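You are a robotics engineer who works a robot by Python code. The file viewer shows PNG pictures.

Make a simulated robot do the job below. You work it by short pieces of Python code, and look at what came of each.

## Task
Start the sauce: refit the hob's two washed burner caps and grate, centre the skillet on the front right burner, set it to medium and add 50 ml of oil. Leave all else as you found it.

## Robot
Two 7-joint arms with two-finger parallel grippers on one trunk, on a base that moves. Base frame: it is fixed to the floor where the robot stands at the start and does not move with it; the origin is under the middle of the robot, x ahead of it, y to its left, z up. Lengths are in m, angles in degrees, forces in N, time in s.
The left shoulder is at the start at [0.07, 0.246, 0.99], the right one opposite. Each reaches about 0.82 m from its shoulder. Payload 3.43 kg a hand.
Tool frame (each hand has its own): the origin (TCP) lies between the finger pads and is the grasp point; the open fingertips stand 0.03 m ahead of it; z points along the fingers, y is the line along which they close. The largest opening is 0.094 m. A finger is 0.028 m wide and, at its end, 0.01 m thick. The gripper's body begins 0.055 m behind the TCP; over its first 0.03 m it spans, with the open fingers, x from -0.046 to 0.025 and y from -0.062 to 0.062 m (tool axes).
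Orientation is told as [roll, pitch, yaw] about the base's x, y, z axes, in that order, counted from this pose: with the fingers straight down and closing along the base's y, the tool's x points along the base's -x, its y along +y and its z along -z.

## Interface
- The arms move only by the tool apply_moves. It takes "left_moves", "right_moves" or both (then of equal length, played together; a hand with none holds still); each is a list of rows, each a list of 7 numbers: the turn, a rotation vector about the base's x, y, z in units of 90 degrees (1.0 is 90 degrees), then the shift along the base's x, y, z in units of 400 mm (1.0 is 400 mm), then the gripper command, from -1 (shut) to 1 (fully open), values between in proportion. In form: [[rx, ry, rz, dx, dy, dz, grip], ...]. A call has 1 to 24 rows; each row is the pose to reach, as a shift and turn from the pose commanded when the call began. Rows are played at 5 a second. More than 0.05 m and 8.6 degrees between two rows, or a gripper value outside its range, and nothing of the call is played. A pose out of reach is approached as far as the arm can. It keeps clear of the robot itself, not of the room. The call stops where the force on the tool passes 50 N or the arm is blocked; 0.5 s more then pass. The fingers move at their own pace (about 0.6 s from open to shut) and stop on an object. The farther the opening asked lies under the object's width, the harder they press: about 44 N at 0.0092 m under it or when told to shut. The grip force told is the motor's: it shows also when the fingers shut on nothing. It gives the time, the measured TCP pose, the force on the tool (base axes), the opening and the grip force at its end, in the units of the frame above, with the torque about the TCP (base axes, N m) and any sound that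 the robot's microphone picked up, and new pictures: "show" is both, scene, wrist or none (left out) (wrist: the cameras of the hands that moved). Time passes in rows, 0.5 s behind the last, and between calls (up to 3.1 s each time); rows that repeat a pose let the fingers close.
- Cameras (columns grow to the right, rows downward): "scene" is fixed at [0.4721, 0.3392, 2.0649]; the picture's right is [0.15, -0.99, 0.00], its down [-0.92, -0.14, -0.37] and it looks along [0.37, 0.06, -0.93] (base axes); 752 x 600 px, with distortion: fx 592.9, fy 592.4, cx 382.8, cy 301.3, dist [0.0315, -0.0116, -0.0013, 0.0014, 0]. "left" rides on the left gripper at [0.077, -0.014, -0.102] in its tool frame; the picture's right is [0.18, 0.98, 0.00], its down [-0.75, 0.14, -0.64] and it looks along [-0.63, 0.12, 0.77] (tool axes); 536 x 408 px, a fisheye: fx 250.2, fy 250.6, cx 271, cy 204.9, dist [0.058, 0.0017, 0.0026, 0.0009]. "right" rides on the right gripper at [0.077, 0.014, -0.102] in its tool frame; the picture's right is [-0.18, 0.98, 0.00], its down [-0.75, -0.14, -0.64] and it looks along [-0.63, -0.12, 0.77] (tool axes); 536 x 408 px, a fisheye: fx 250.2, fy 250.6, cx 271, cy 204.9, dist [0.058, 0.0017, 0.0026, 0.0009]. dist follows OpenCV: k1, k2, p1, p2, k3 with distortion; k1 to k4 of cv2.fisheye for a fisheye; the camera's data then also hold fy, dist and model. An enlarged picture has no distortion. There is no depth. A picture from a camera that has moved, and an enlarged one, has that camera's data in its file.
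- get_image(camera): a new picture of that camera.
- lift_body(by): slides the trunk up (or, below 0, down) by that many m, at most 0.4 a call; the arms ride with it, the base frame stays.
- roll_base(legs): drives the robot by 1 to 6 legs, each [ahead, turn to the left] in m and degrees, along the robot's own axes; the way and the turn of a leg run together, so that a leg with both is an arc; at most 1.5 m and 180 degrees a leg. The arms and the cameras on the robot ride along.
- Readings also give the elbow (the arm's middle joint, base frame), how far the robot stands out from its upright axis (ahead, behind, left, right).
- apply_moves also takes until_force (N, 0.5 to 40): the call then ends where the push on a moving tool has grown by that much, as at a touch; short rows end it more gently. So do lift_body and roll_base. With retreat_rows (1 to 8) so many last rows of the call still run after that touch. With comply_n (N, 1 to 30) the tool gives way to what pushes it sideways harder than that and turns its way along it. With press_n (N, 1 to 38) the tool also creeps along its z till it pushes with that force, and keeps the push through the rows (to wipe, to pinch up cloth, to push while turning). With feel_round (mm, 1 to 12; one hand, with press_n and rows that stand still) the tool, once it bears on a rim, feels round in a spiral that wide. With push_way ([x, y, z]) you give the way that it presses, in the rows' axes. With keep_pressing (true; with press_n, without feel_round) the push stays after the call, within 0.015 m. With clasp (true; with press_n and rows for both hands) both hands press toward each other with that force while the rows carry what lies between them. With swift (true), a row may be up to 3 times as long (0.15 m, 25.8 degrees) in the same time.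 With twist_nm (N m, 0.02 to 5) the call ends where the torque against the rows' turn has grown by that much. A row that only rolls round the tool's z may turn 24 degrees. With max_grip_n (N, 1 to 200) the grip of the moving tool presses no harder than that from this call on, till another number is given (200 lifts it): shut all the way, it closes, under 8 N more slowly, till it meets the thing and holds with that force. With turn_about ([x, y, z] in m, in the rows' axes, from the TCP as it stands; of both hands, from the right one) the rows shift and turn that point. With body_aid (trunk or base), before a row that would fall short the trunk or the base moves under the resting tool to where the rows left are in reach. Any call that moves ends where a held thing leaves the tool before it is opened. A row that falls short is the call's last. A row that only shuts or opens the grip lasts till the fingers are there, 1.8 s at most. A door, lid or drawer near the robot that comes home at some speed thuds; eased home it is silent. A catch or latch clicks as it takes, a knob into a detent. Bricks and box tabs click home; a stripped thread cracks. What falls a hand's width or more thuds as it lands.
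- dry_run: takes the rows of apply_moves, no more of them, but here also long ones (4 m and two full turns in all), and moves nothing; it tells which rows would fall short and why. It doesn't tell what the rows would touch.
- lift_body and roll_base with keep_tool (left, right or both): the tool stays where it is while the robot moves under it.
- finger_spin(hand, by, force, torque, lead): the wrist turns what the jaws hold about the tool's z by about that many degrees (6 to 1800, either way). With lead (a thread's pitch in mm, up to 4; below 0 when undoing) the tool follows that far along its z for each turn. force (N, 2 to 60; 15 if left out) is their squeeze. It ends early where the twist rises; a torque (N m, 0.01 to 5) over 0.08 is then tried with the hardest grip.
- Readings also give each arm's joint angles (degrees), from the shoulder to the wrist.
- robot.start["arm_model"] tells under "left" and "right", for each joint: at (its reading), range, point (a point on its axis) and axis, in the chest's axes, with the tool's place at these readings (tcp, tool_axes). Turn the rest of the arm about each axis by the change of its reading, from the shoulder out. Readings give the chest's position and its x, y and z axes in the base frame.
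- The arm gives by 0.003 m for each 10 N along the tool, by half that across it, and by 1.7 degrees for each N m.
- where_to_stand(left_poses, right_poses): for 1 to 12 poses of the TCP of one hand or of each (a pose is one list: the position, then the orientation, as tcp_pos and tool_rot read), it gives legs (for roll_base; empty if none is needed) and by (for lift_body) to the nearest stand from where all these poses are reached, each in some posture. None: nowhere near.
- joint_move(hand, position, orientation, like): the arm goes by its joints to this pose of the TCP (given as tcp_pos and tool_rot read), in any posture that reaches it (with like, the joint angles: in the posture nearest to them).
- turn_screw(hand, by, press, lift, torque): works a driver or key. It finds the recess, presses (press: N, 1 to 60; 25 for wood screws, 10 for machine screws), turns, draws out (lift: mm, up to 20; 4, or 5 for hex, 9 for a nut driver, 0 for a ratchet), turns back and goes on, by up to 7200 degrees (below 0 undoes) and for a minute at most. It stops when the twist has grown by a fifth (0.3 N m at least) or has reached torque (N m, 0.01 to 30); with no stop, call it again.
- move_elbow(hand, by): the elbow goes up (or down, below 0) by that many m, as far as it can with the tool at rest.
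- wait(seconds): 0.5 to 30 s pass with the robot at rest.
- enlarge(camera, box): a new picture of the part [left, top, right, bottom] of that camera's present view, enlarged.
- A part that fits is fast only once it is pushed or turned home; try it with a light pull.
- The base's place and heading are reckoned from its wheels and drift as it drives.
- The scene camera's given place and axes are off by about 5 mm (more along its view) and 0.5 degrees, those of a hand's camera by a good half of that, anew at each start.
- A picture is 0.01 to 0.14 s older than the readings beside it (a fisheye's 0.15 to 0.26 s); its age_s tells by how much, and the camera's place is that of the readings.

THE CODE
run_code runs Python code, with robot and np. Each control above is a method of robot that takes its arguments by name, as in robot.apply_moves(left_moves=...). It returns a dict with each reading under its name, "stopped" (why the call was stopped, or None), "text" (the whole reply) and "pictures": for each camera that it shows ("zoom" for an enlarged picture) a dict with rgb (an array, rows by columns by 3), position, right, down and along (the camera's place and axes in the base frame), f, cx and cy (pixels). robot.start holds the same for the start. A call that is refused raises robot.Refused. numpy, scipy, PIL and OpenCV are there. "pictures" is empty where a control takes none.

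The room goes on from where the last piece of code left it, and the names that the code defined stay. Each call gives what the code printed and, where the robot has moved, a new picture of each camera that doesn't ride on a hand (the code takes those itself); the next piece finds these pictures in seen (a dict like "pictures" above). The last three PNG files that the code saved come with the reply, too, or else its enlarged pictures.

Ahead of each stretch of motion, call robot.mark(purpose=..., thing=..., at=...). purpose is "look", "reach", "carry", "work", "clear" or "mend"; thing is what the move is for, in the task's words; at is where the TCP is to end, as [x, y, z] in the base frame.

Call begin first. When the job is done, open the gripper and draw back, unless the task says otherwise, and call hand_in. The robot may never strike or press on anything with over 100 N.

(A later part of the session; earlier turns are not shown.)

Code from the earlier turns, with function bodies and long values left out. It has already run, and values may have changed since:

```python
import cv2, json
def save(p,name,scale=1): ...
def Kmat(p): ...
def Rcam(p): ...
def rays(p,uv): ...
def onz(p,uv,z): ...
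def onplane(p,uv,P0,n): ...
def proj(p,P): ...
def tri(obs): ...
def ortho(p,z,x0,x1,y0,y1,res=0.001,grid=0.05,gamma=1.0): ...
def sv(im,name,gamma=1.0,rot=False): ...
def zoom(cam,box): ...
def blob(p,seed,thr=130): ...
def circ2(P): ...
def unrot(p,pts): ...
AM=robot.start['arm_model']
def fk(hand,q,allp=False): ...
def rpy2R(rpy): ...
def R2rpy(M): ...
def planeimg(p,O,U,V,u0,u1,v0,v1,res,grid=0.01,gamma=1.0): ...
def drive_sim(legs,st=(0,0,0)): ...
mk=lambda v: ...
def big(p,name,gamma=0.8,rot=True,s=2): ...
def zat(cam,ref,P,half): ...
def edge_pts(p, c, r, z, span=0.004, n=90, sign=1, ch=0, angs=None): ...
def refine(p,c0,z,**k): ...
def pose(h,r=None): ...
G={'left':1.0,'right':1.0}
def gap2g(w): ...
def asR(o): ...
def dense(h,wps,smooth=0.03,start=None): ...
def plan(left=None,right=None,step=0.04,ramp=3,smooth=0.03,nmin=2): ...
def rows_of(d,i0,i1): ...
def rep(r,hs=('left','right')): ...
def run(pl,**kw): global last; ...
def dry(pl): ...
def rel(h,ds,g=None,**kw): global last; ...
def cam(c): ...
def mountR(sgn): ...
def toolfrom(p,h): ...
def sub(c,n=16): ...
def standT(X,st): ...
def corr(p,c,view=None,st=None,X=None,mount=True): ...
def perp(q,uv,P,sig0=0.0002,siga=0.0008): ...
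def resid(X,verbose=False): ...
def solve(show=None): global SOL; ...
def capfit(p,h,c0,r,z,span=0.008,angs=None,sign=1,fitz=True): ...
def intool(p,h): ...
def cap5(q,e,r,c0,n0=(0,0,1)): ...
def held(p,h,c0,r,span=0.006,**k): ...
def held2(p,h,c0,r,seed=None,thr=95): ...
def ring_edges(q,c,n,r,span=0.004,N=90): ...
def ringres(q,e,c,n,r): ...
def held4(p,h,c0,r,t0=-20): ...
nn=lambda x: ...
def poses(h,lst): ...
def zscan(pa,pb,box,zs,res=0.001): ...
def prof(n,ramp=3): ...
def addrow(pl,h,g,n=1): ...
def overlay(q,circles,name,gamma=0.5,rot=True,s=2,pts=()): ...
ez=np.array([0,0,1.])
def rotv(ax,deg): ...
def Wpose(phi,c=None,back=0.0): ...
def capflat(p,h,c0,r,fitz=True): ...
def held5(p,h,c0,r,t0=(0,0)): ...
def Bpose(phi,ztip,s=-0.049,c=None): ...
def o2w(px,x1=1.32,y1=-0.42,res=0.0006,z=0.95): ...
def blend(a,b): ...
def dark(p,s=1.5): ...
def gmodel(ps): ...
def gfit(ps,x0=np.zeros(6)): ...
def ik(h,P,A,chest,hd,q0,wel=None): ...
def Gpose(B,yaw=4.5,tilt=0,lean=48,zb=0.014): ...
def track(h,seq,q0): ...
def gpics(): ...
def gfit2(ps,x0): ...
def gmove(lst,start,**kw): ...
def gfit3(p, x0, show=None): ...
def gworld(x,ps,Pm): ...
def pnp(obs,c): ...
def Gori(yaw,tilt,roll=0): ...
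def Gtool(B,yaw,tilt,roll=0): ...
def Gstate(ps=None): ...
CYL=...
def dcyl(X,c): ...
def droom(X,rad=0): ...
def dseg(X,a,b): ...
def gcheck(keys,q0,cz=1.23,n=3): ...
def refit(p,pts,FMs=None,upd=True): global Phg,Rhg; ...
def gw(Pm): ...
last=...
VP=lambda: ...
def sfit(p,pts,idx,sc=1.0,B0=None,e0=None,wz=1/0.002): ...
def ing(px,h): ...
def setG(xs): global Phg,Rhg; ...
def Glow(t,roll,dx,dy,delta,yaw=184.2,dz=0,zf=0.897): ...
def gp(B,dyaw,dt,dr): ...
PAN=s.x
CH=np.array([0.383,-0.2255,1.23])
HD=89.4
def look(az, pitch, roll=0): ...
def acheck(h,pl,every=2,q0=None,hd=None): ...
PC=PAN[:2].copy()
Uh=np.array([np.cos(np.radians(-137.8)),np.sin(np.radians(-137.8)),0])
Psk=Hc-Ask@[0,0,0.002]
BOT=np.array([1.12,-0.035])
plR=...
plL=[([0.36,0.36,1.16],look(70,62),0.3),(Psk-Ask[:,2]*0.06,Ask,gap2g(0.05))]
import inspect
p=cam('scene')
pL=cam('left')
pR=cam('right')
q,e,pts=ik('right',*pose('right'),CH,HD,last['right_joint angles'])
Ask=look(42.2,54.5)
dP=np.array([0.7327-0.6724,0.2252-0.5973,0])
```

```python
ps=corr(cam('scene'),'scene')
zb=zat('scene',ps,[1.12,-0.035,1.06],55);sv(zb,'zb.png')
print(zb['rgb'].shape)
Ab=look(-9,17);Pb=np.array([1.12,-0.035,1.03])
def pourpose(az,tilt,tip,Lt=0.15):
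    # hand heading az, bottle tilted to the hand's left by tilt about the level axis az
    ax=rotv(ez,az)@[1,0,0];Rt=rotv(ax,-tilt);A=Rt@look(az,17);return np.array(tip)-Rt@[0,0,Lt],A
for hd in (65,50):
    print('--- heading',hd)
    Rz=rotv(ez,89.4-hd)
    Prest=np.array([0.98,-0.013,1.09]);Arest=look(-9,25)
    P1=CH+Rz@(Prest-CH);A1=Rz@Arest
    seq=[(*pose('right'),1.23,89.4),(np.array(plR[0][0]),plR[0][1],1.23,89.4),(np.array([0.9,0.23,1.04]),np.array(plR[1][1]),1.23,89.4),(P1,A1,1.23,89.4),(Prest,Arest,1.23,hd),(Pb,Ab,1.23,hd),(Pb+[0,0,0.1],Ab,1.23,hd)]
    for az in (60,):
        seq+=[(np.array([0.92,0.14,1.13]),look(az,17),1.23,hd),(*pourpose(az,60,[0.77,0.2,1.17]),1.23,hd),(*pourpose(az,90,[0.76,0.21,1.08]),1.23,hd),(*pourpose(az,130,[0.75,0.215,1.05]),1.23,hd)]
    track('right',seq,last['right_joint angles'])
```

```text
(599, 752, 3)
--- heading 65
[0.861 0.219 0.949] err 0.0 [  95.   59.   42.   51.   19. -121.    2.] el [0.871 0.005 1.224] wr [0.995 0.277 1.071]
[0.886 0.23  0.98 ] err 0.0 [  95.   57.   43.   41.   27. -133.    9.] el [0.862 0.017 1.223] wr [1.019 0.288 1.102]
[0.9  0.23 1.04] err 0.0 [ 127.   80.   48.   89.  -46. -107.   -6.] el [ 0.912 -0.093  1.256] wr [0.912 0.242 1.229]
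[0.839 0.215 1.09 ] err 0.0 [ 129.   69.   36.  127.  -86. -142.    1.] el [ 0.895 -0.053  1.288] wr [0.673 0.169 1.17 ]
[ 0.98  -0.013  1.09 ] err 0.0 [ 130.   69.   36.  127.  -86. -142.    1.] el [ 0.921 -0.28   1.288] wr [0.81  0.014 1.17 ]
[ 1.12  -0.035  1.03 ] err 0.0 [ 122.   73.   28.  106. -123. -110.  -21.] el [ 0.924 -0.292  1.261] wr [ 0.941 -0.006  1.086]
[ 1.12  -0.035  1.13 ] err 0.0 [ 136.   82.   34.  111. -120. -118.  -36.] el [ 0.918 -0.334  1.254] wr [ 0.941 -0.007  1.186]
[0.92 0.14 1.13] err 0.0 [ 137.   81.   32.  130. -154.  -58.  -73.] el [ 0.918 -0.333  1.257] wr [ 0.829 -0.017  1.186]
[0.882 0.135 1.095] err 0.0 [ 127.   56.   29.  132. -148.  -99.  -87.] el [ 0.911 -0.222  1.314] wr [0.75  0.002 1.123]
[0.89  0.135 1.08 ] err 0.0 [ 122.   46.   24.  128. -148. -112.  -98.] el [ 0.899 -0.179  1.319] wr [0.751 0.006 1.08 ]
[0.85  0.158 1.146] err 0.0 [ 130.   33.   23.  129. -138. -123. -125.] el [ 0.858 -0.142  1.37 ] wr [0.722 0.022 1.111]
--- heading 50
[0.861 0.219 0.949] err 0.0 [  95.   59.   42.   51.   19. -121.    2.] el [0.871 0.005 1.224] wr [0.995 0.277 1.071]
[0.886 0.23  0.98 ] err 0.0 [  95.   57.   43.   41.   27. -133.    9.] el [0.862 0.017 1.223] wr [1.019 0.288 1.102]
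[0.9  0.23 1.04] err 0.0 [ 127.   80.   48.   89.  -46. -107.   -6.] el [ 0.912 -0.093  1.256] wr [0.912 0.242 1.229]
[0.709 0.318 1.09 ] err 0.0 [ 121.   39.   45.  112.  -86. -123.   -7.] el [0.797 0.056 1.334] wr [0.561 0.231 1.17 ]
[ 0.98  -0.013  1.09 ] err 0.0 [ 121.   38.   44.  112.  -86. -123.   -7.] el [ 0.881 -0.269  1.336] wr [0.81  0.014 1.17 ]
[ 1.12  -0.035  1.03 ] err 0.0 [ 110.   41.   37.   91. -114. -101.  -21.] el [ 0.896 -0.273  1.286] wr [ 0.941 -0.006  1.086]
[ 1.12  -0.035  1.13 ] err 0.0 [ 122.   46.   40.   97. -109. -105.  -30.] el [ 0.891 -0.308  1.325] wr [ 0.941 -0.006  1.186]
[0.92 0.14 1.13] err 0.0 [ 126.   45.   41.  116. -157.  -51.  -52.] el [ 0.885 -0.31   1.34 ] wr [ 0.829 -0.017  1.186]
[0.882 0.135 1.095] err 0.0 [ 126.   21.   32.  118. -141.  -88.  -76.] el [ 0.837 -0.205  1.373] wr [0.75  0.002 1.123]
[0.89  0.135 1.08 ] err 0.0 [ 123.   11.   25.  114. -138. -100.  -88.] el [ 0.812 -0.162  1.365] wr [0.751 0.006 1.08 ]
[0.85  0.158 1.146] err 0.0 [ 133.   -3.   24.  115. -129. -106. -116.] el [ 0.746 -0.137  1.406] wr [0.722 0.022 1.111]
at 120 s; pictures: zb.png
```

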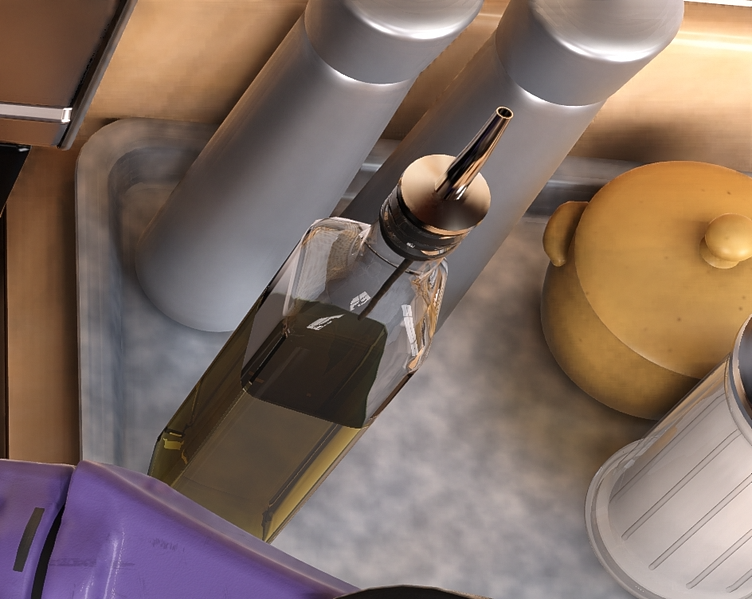

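```python
hd=55.
Rz=rotv(ez,89.4-hd);back=lambda P:CH+Rz@(np.array(P)-CH)
Pl1=back(Psk-0.13*Ask[:,2]);Al1=Rz@Ask
print(Pl1,R2rpy(Al1))
Pk=np.array([0.56,0.11,0.835])
seq=[(*pose('left'),1.23,89.4),(Pl1,Al1,1.23,89.4),(Psk-0.13*Ask[:,2],Ask,1.23,hd),(Psk,Ask,1.23,hd),(Psk+dP*0.5+[0,0,0.03],Ask,1.23,hd),(Psk+dP,Ask,1.23,hd),(Psk+dP-0.07*Ask[:,2],Ask,1.23,hd),
 (np.array([0.47,0.14,1.06]),look(20,45),1.23,hd),(np.array([0.47,0.14,0.9]),look(4.7,20),1.23,hd),(Pk,look(4.7,5),1.23,hd),(Pk,look(4.7,5,-80),1.23,hd),(Pk,look(4.7,5,-155),1.23,hd)]
track('left',seq,last['left_joint angles'])
P0,A0=pose('right')
plR=[(P0-0.035*A0[:,2]+[0,0,0.008],A0,G['right']),([0.885,0.235,1.04],plR[1][1],0.5),([0.80,0.25,1.09],look(25,32),1.0)]
plL=[(Pl1,Al1,gap2g(0.05))]
pl=plan(left=plL,right=plR,step=0.048,ramp=2,smooth=0.02)
dry(pl);acheck('right',pl,1);acheck('left',pl,4)
```

```text
[0.0986 0.372  1.1239] [   0.    35.5 -103.4]
[0.102 0.255 1.159] err 0.0 [ 115.   71.   81.  113.  -44. -105.  -55.] el [-0.126 -0.039  1.276] wr [0.074 0.222 1.344]
[0.099 0.372 1.124] err 0.0 [ 100.   67.   86.  106.  -81.  -74. -130.] el [-0.116 -0.012  1.252] wr [0.073 0.265 1.279]
[0.486 0.428 1.124] err 0.0 [ 100.   67.   86.  106.  -81.  -74. -130.] el [0.092 0.233 1.252] wr [0.404 0.354 1.279]
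[0.542 0.479 1.018] err 0.0 [  88.   53.   83.   86.  -91.  -58. -137.] el [0.162 0.258 1.221] wr [0.46  0.405 1.173]
[0.572 0.293 1.048] err 0.0 [  94.   53.   81.  120. -101.  -76.  -96.] el [0.159 0.257 1.239] wr [0.49  0.219 1.203]
[0.602 0.107 1.018] err 0.0 [  93.   29.   76.  132. -102.  -98.  -53.] el [0.28  0.258 1.238] wr [0.52  0.033 1.173]
[0.572 0.079 1.075] err 0.0 [ 102.   30.   82.  140.  -88. -104.  -47.] el [0.272 0.255 1.281] wr [0.49  0.005 1.23 ]
[0.47 0.14 1.06] err 70.5 [ 141.   59.   31.  144. -112.  -38. -109.] el [0.096 0.211 1.341] wr [0.393 0.155 1.196]
[0.47 0.14 0.9 ] err 15.9 [ -20.   68.  147.  129. -152.    2. -172.] el [-0.003  0.108  1.104] wr [0.298 0.138 0.959]
[0.56  0.11  0.835] err 37.6 [  -3.   46.  129.  109. -164.   12. -172.] el [0.07  0.089 1.01 ] wr [0.377 0.118 0.876]
[0.56  0.11  0.835] err 0.0 [   1.   46.  119.  106. -138.   24. -127.] el [0.076 0.099 1.012] wr [0.371 0.095 0.852]
[0.56  0.11  0.835] err 0.0 [  15.   50.  103.  106. -122.   32.  -66.] el [0.09  0.138 1.03 ] wr [0.371 0.095 0.851]
rows 21 every row is in reach
0 [0.875 0.225 0.967] e0 [  95.   58.   42.   45.   23. -128.    6.] el [0.87 0.01 1.22] wr [1.01 0.28 1.09] zmin 0.900 green 0.126 guard 0.143 | arm guard 0.080 green 0.140
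1 [0.886 0.23  0.985] e0 [ 100.   59.   42.   47.   18. -127.    4.] el [0.87 0.01 1.24] wr [1.01 0.29 1.12] zmin 0.920 guard 0.134 green 0.138 | arm guard 0.079 pot 0.140
2 [0.886 0.231 0.994] e0 [ 106.   62.   42.   55.    5. -120.    0.] el [ 0.88 -0.01  1.25] wr [0.99 0.29 1.14] zmin 0.932 guard 0.137 green 0.147 | arm guard 0.096 cab 0.122
3 [0.886 0.232 1.003] e0 [ 112.   65.   43.   62.   -6. -115.   -2.] el [ 0.89 -0.02  1.26] wr [0.97 0.28 1.16] zmin 0.944 guard 0.141 green 0.157 | arm cab 0.110 guard 0.114
4 [0.885 0.233 1.012] e0 [ 117.   69.   43.   69.  -17. -111.   -3.] el [ 0.89 -0.04  1.27] wr [0.96 0.28 1.18] zmin 0.958 guard 0.147 pot 0.157 | arm cab 0.102 guard 0.133
5 [0.885 0.233 1.02 ] e0 [ 121.   72.   44.   76.  -26. -109.   -4.] el [ 0.9  -0.06  1.27] wr [0.94 0.27 1.2 ] zmin 0.972 guard 0.153 pot 0.159 | arm cab 0.098 bottle 0.138
6 [0.885 0.234 1.029] e0 [ 124.   75.   46.   82.  -35. -107.   -4.] el [ 0.9  -0.07  1.27] wr [0.92 0.26 1.21] zmin 0.986 guard 0.160 pot 0.163 | arm cab 0.097 bottle 0.135
7 [0.885 0.235 1.038] e0 [ 127.   78.   47.   88.  -44. -106.   -4.] el [ 0.91 -0.08  1.26] wr [0.9  0.25 1.23] zmin 1.001 guard 0.167 pot 0.172 | arm cab 0.099 bottle 0.134
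8 [0.879 0.236 1.043] e0 [ 128.   78.   47.   92.  -49. -107.   -5.] el [ 0.91 -0.08  1.26] wr [0.88 0.25 1.23] zmin 1.010 pot 0.177 guard 0.180 | arm cab 0.097 bottle 0.140
9 [0.872 0.237 1.048] e0 [ 128.   76.   47.   96.  -53. -108.   -5.] el [ 0.91 -0.08  1.27] wr [0.85 0.25 1.24] zmin 1.016 pot 0.182 green 0.182 | arm cab 0.094 bottle 0.143
10 [0.864 0.239 1.052] e0 [ 129.   75.   46.   99.  -56. -110.   -5.] el [ 0.9  -0.07  1.27] wr [0.82 0.25 1.24] zmin 1.017 green 0.182 pot 0.188 | arm cab 0.091 bottle 0.146
11 [0.857 0.24  1.057] e0 [ 129.   73.   46.  102.  -60. -112.   -5.] el [ 0.9  -0.07  1.28] wr [0.8  0.25 1.24] zmin 1.019 green 0.182 pot 0.190 | arm cab 0.088 bottle 0.150
12 [0.849 0.241 1.061] e0 [ 129.   72.   46.  105.  -64. -114.   -6.] el [ 0.9  -0.06  1.28] wr [0.77 0.24 1.23] zmin 1.022 green 0.183 pot 0.190 | arm cab 0.085 bottle 0.154
13 [0.842 0.243 1.065] e0 [ 129.   70.   45.  109.  -67. -116.   -7.] el [ 0.9  -0.06  1.29] wr [0.75 0.24 1.23] zmin 1.025 green 0.185 pot 0.190 | arm cab 0.083 bottle 0.157
14 [0.834 0.244 1.07 ] e0 [ 129.   69.   45.  112.  -71. -118.   -7.] el [ 0.89 -0.05  1.29] wr [0.73 0.23 1.23] zmin 1.030 pot 0.189 green 0.189 | arm cab 0.082 bottle 0.161
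15 [0.827 0.245 1.074] e0 [ 129.   68.   44.  115.  -75. -120.   -8.] el [ 0.89 -0.05  1.29] wr [0.71 0.22 1.22] zmin 1.036 pot 0.188 green 0.194 | arm cab 0.081 bottle 0.165
16 [0.819 0.247 1.079] e0 [ 129.   67.   43.  118.  -79. -121.   -9.] el [ 0.89 -0.04  1.3 ] wr [0.69 0.21 1.21] zmin 1.042 pot 0.189 pan 0.196 | arm cab 0.080 bottle 0.168
17 [0.812 0.248 1.083] e0 [ 129.   66.   42.  121.  -83. -123.  -11.] el [ 0.89 -0.04  1.3 ] wr [0.67 0.2  1.2 ] zmin 1.049 pan 0.191 pot 0.191 | arm cab 0.080 bottle 0.171
18 [0.804 0.249 1.088] e0 [ 129.   65.   41.  123.  -88. -125.  -13.] el [ 0.89 -0.04  1.3 ] wr [0.66 0.19 1.2 ] zmin 1.057 pan 0.187 pot 0.194 | arm cab 0.080 bottle 0.172
19 [0.801 0.25  1.09 ] e0 [ 128.   65.   41.  125.  -90. -125.  -14.] el [ 0.88 -0.04  1.3 ] wr [0.65 0.18 1.19] zmin 1.061 pan 0.185 pot 0.196 | arm cab 0.080 bottle 0.173
20 [0.8  0.25 1.09] e0 [ 128.   65.   41.  125.  -91. -125.  -15.] el [ 0.88 -0.04  1.3 ] wr [0.65 0.18 1.19] zmin 1.062 pan 0.185 pot 0.196 | arm cab 0.080 bottle 0.173
3 [0.102 0.277 1.152] e0 [ 112.   70.   83.  112.  -51. -102.  -67.] el [-0.12 -0.03  1.27] wr [0.08 0.23 1.34] zmin 1.107 h1 0.281 h2 0.355 | arm h1 0.369 h2 0.441
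7 [0.101 0.301 1.145] e0 [109.  69.  84. 111. -60. -96. -82.] el [-0.12 -0.02  1.27] wr [0.08 0.24 1.32] zmin 1.100 h1 0.272 h2 0.345 | arm h1 0.358 h2 0.429
11 [0.1   0.326 1.138] e0 [106.  68.  85. 110. -68. -90. -98.] el [-0.12 -0.02  1.26] wr [0.08 0.25 1.31] zmin 1.095 h1 0.266 h2 0.338 | arm h1 0.348 h2 0.419
15 [0.099 0.35  1.13 ] e0 [ 102.   67.   86.  108.  -76.  -82. -114.] el [-0.12 -0.01  1.26] wr [0.08 0.25 1.29] zmin 1.092 h1 0.264 h2 0.331 | arm h1 0.341 h2 0.412
19 [0.099 0.371 1.124] e0 [  99.   67.   87.  106.  -81.  -74. -129.] el [-0.12 -0.01  1.25] wr [0.07 0.26 1.28] zmin 1.091 h1 0.261 h2 0.326 | arm h1 0.336 h2 0.407
20 [0.099 0.372 1.124] e0 [  99.   67.   87.  106.  -81.  -74. -130.] el [-0.12 -0.01  1.25] wr [0.07 0.26 1.28] zmin 1.091 h1 0.261 h2 0.326 | arm h1 0.336 h2 0.407
at 120 s; pictures: scene
```

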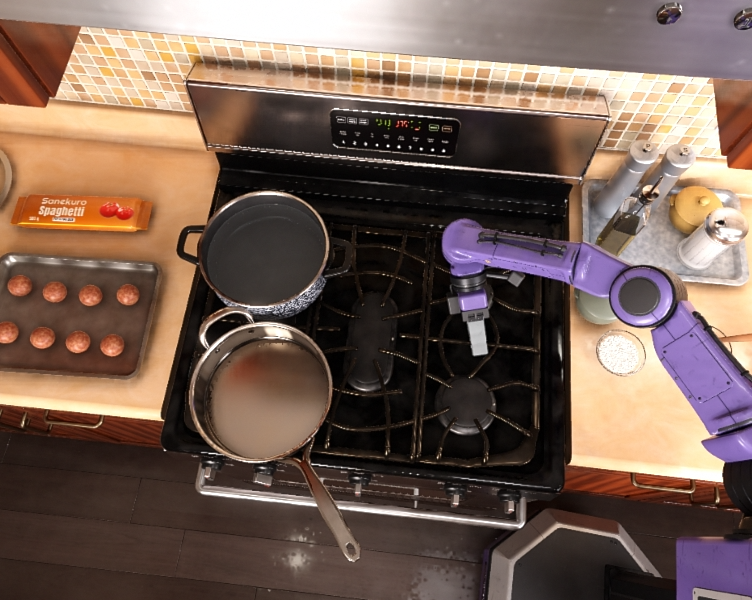

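```python
hd=62.
Rz=rotv(ez,89.4-hd)
Pl1=back(Psk-0.13*Ask[:,2]);Al1=Rz@Ask
P0,A0=pose('right')
Pr1=back([0.98,-0.013,1.09])
plR=[(P0-0.035*A0[:,2]+[0,0,0.008],A0,G['right']),([0.885,0.235,1.04],plR[1][1],0.5),(Pr1,Rz@look(-9,28),1.0)]
plL=[(Pl1,Al1,gap2g(0.05))]
pl=plan(left=plL,right=plR,step=0.048,ramp=2,smooth=0.02)
dry(pl);print(Pl1,Pr1,pl['right']['g'].round(2))
robot.mark(purpose='clear',thing='grate',at=[float(x) for x in Pr1])
r=run(pl,max_grip_n=200)
if not r['stopped']:
    pR1=cam('right');big(pR1,'r0.png',0.6)
    ps=corr(cam('scene'),'scene');zg=zat('scene',ps,[0.85,0.23,0.94],140);sv(zg,'zg.png',0.6)
```

```text
rows 21 every row is in reach
[0.1736 0.4022 1.1239] [0.8152 0.2379 1.09  ] [-0.53 -0.44 -0.29 -0.14  0.    0.15  0.3   0.45  0.53  0.57  0.62  0.66  0.71  0.75  0.8   0.84  0.89  0.93  0.98  1.    1.  ]
rows 21
t 125.3 stopped: None
  left [0.1757, 0.4027, 1.1249] [0.2, 35.6, -110.4] F [0.3, 1.7, -1.0] M [0.01, 0.03, 0.05] gap 0.0499 0.0 q [97.5, 54.7, 88.2, 98.9, -81.0, -72.2, -131.8] el [-0.0758, 0.0408, 1.2554]
  right [0.8156, 0.2378, 1.083] [0.1, 62.7, -162.6] F [-0.2, -0.4, -0.1] M [0.01, -0.02, 0.02] gap 0.0922 0.1 q [131.2, 58.9, 33.0, 123.3, -84.7, -130.5, -1.7] el [0.8716, -0.0215, 1.3196]
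  | left joints allow a turn about the tool's z of: [40.0, -300.0]
  | right joints allow a turn about the tool's z of: [170.0, -170.0]
  | trunk travel left (down, up): [-0.811, 0.029]
at 125 s; pictures: scene, r0.png, zg.png
```

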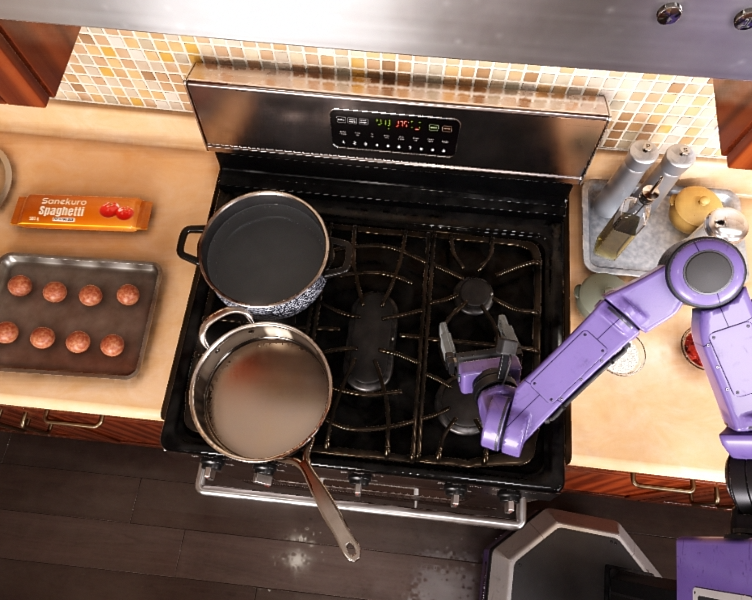

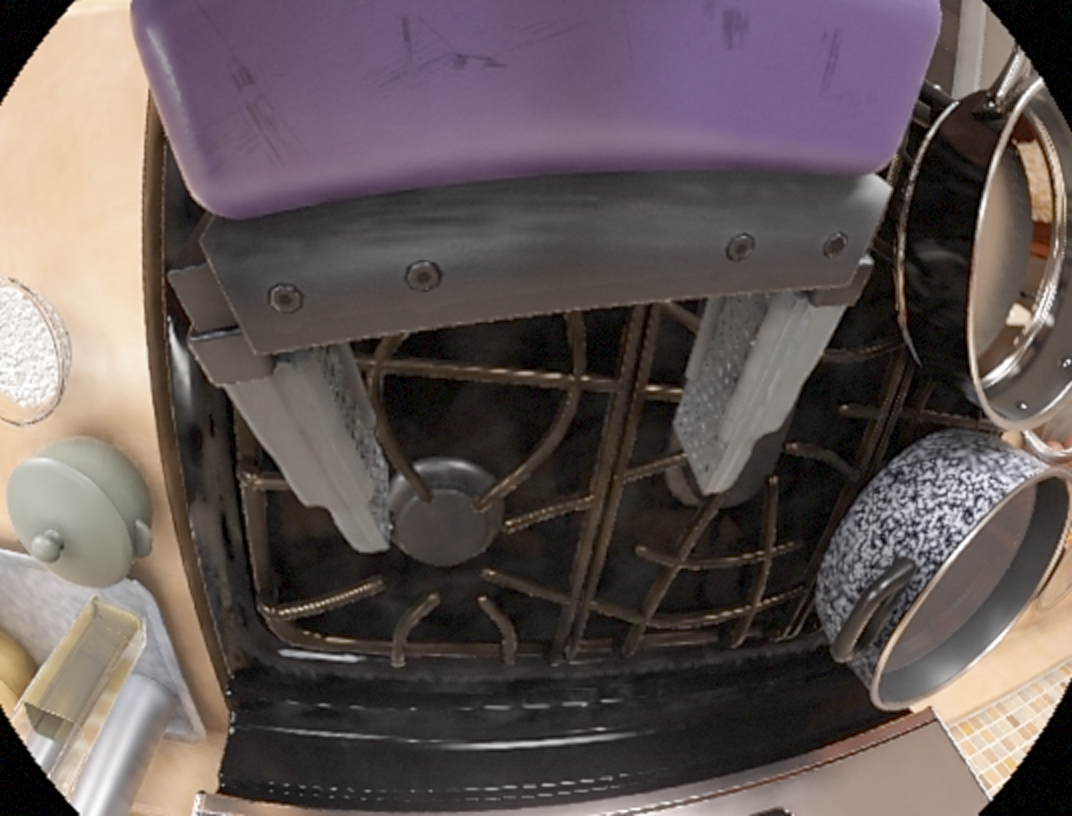

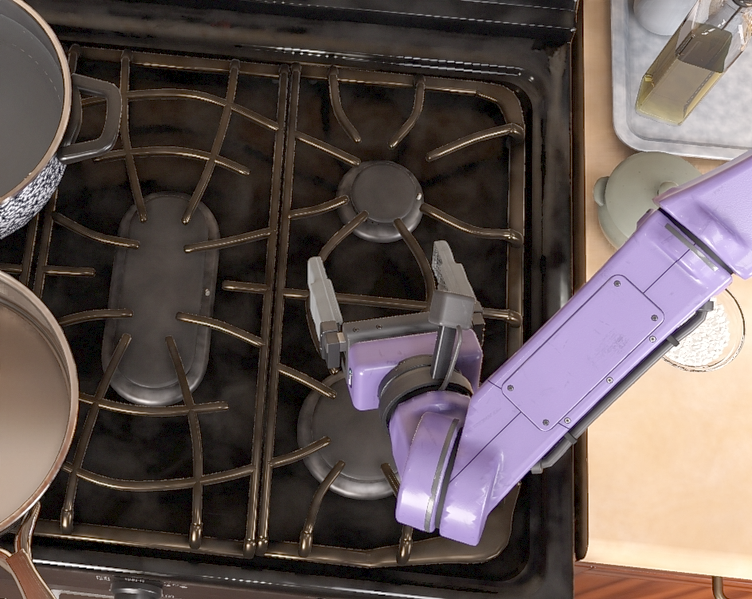

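```python
robot.mark(purpose='reach',thing='skillet',at=[float(x) for x in Psk])
last=robot.roll_base(legs=[[0,-27.4]]);rep(last);print([l for l in last['text'].split('\n') if l.startswith(('robot x','chest'))])
pL2=cam('left');big(pL2,'l0.png',0.7)
pR2=cam('right');big(pR2,'r0.png',1.0)
```

```text
t 127.5 stopped: None
  left [0.4807, 0.4282, 1.1245] [0.0, 35.8, -137.3] F [0.5, -0.9, -0.7] M [0.0, -0.03, 0.03] gap 0.0499 0.1 q [97.5, 54.7, 88.0, 99.0, -81.1, -72.0, -131.7] el [0.0895, 0.2251, 1.2575]
  right [0.9796, -0.0082, 1.0825] [0.1, 62.5, 170.5] F [-0.2, -0.6, 0.1] M [-0.01, 0.04, 0.01] gap 0.0922 0.1 q [131.4, 58.9, 32.9, 123.3, -84.8, -130.2, -2.0] el [0.908, -0.2656, 1.3215]
  | trunk travel left (down, up): [-0.812, 0.028]
['robot x, y, heading: [0.3786, -0.223, 62.3]', 'chest position: [0.3831, -0.226, 1.231]', 'chest axes: [[0.4631, 0.8863, -0.0001], [-0.8863, 0.4631, 0.0006], [0.0006, -0.0002, 1.0]]']
at 128 s; pictures: scene, l0.png, r0.png
```

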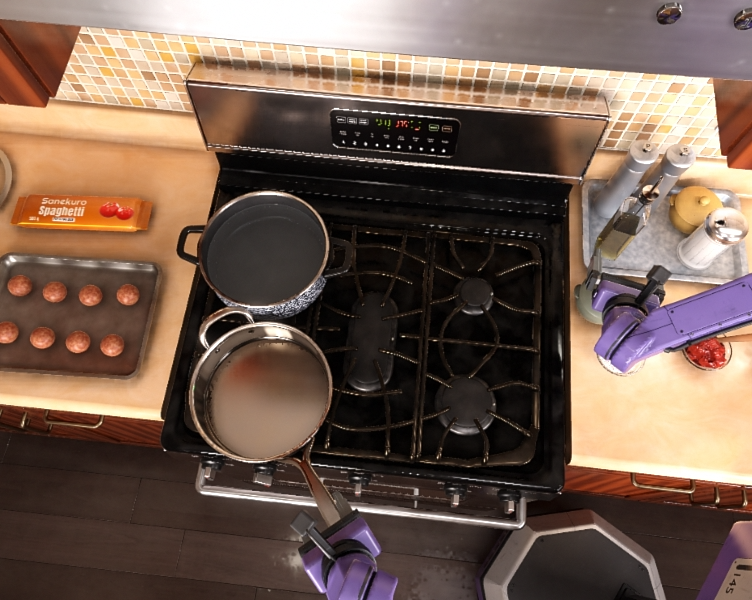

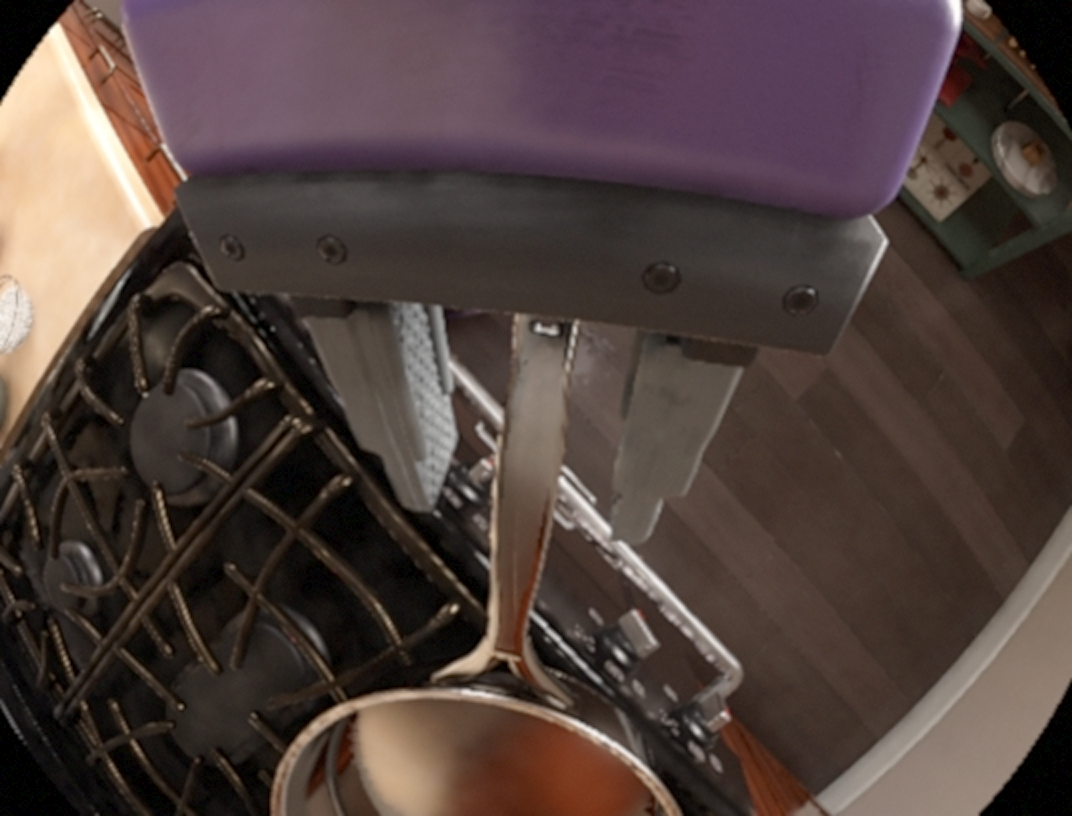

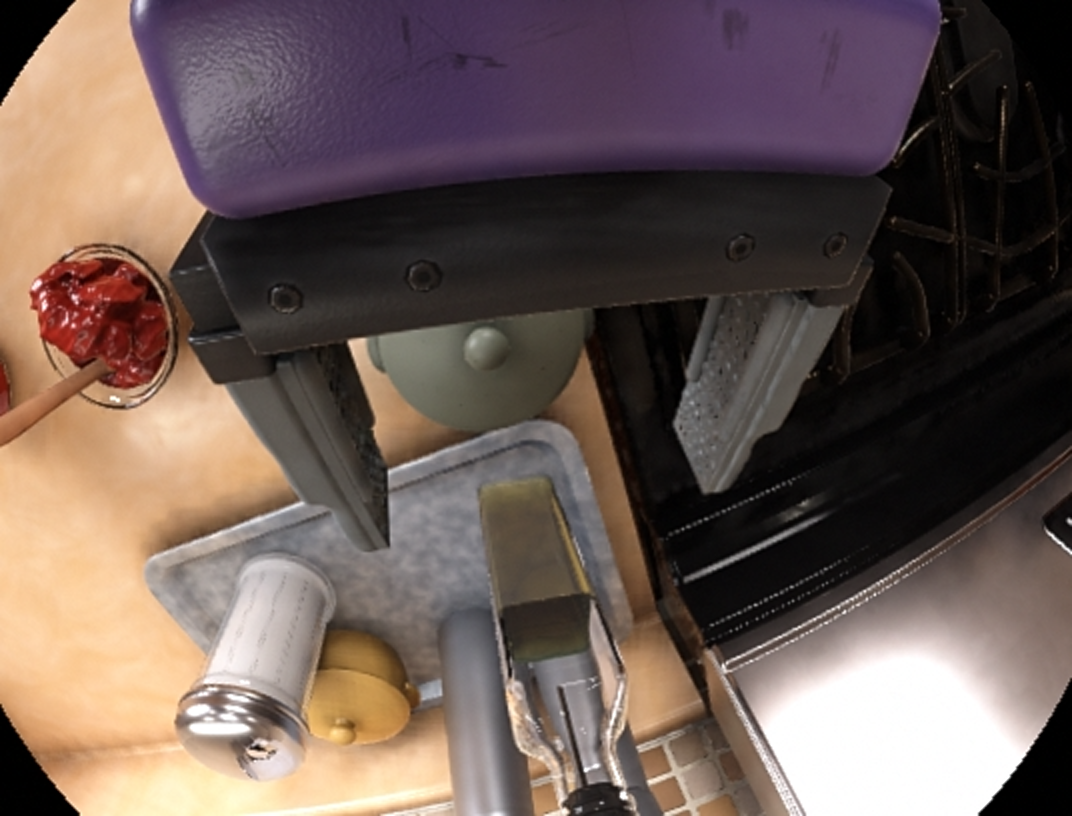

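```python
HD=62.3;CH=np.array([0.3831,-0.226,1.231])
ps=corr(cam('scene'),'scene');zg=zat('scene',ps,[0.85,0.25,0.94],135);sv(zg,'zg.png',0.6)
qL=corr(pL2,'left')
overlay(qL,[((PAN[0],PAN[1],PAN[2]),PAN[3],(0,255,0)),((0.7327,0.2252,0.925),0.048,(255,0,0))],'ov.png',0.6,pts=[(0.564,0.496,1.014),(0.4445,0.3886,1.0514)])
zh=corr(zat('left',qL,[0.52,0.46,1.03],110),'left')
Us=Uh*np.cos(np.radians(13))+ez*np.sin(np.radians(13));Vs=np.cross(ez,Uh)
im=planeimg(zh,[0.564,0.496,1.014],Us,Vs,-0.05,0.17,-0.06,0.06,0.0002,gamma=0.8);sv(im,'h.png')
```

```text
at 128 s; pictures: zg.png, ov.png, h.png
```

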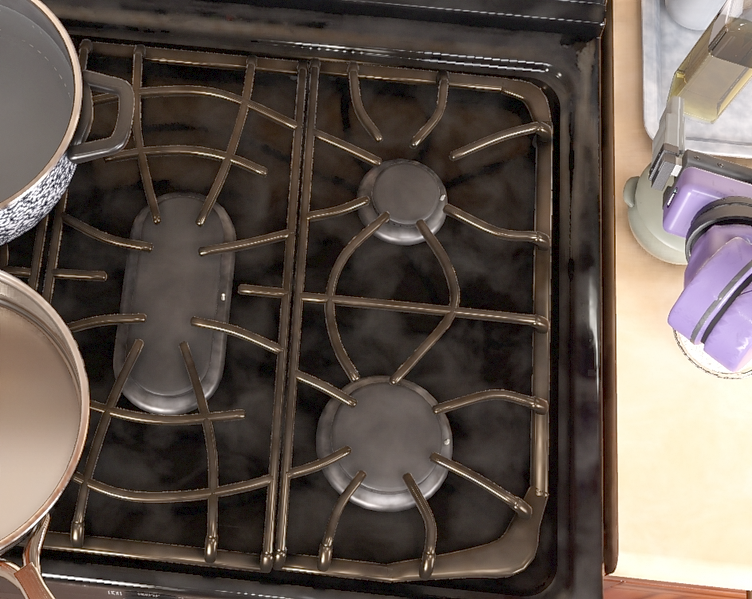

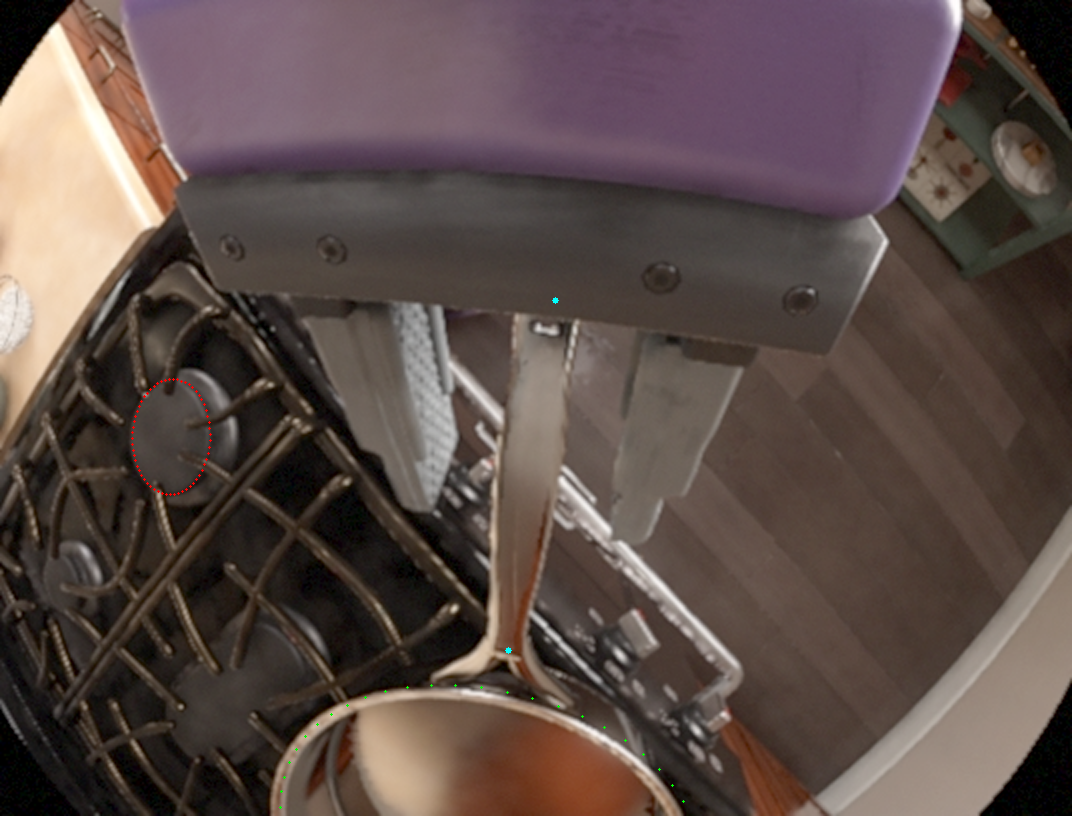

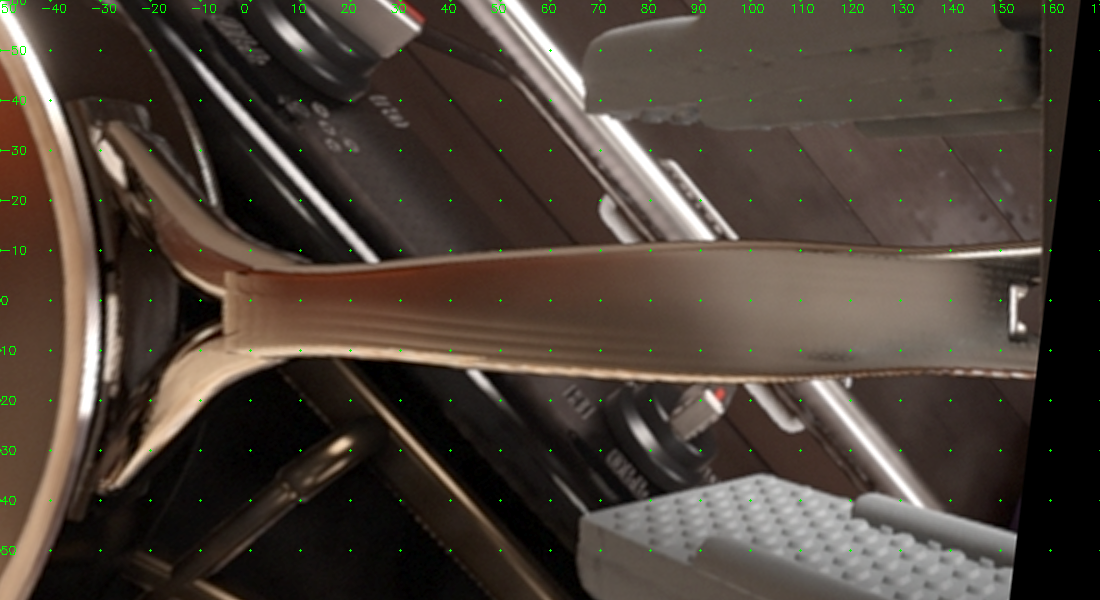

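```python
N0=np.array([0.564,0.496,1.014]);Ns=np.cross(Us,Vs);print(Ns)
Psk=N0+0.026*Us+0.0017*Vs-0.004*ez
Ask=look(42.5,54.5)
zh1=zh;qL1=qL
pl=plan(left=[(Psk-0.022*Ask[:,2],Ask,gap2g(0.045))],step=0.035,ramp=2)
robot.mark(purpose='reach',thing='skillet',at=[float(x) for x in Psk])
r=run(pl)
qL=corr(cam('left'),'left');big(qL,'l0.png',0.7)
zh=corr(zat('left',qL,N0+0.02*Us,130),'left')
im=planeimg(zh,N0,Us,Vs,-0.05,0.17,-0.06,0.06,0.0002,gamma=0.8);sv(im,'h.png')
ps=corr(cam('scene'),'scene');zs=corr(zat('scene',ps,[0.8,0.6,1.0],130),'scene');sv(ortho(zs,1.02,0.6,1.0,0.4,0.85,0.0005,0.05,0.7),'o.png')
```

```text
[0.1666 0.1511 0.9744]
rows 6
t 129.1 stopped: None
  left [0.5376, 0.4701, 1.0334] [0.3, 35.2, -137.2] F [-0.4, -0.5, 0.8] M [-0.03, 0.01, -0.01] gap 0.0468 0.0 q [88.3, 40.5, 85.4, 80.3, -88.6, -60.1, -138.1] el [0.1609, 0.2385, 1.2197]
  | left joints allow a turn about the tool's z of: [30.0, -310.0]
  | trunk travel left (down, up): [-0.812, 0.028]
at 129 s; pictures: scene, l0.png, h.png, o.png
```

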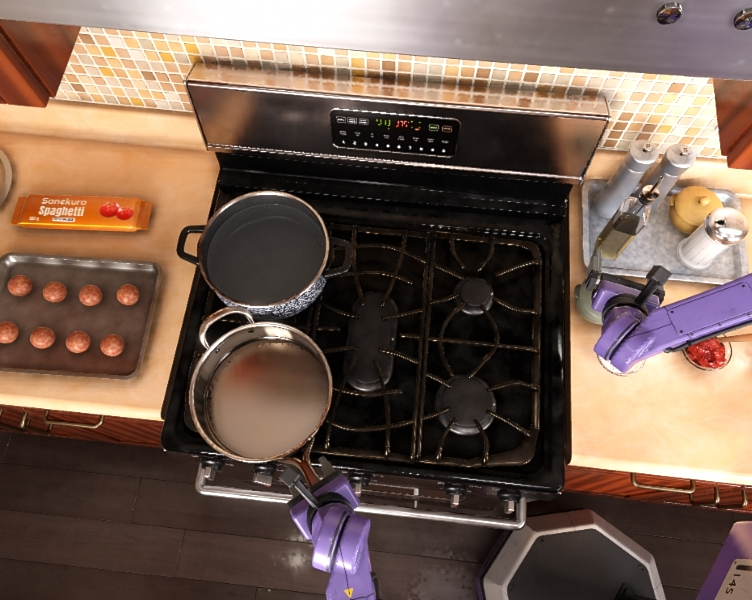

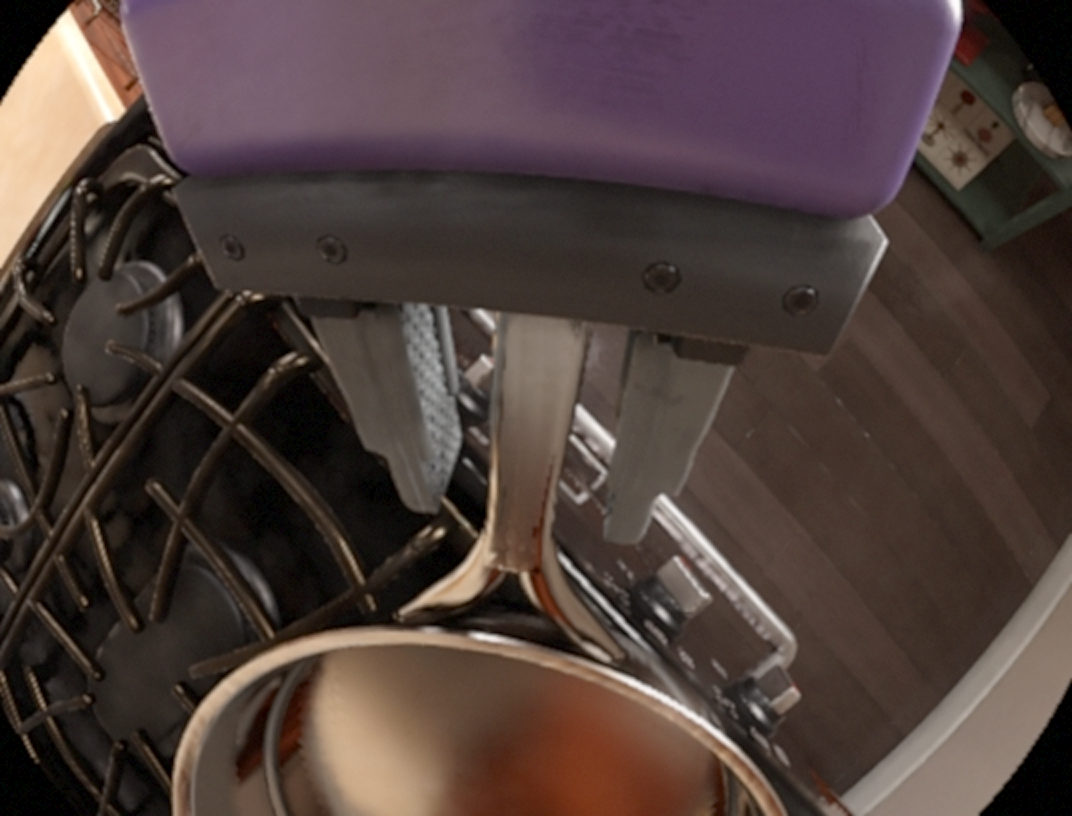

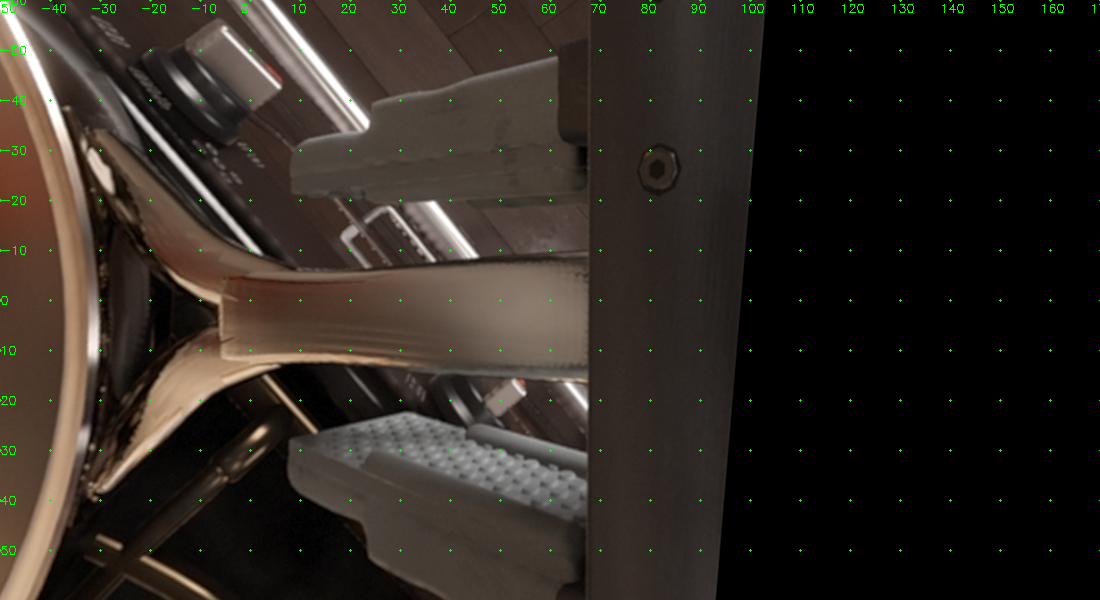

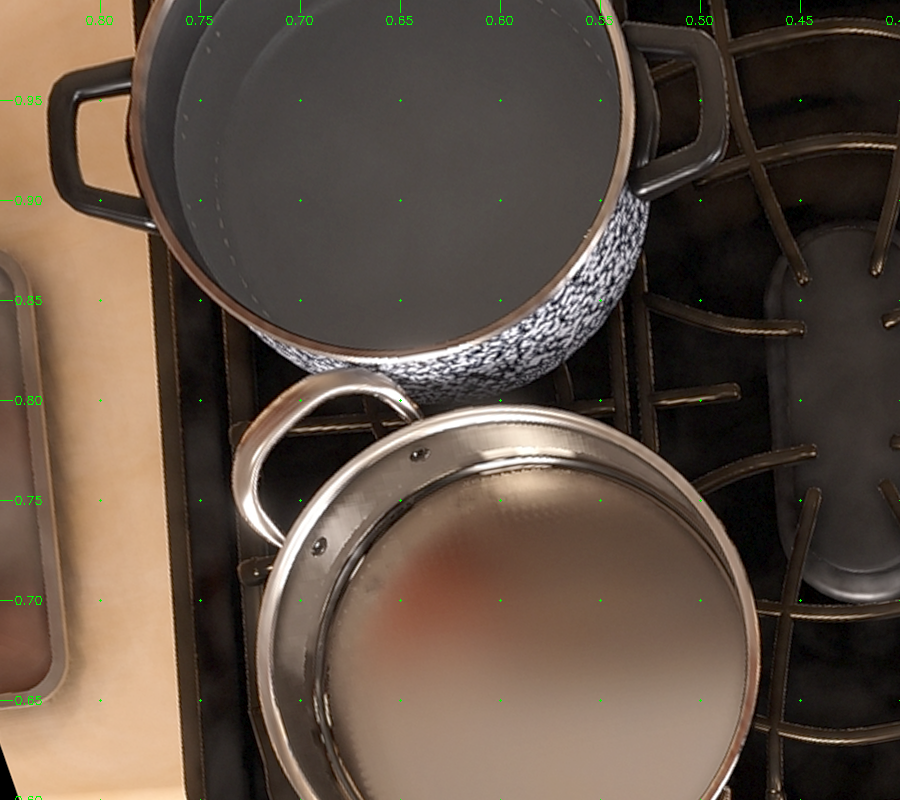

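```python
qR1=corr(pR1,'right')
zs=corr(zat('scene',ps,[0.88,0.64,1.05],105),'scene');sv(zs,'z1.png',0.7)
zl=corr(zat('left',qL,[0.8,0.66,1.02],100),'left') if proj(qL,[0.8,0.66,1.02])[1]>-50 else None
print(proj(qL,[0.8,0.66,1.02]))
im=cv2.resize(qR1['rgb'][::-1,::-1][100:400,380:536],None,fx=4,fy=4,interpolation=cv2.INTER_CUBIC);sv(im,'z2.png',0.7)
qL0=corr(pL,'left')
im=cv2.resize(qL0['rgb'][::-1,::-1][100:260,0:160],None,fx=5,fy=5,interpolation=cv2.INTER_CUBIC);sv(im,'z3.png',0.7)
```

```text
[ 353.4174 -122.6607]
at 129 s; pictures: z1.png, z2.png, z3.png
```

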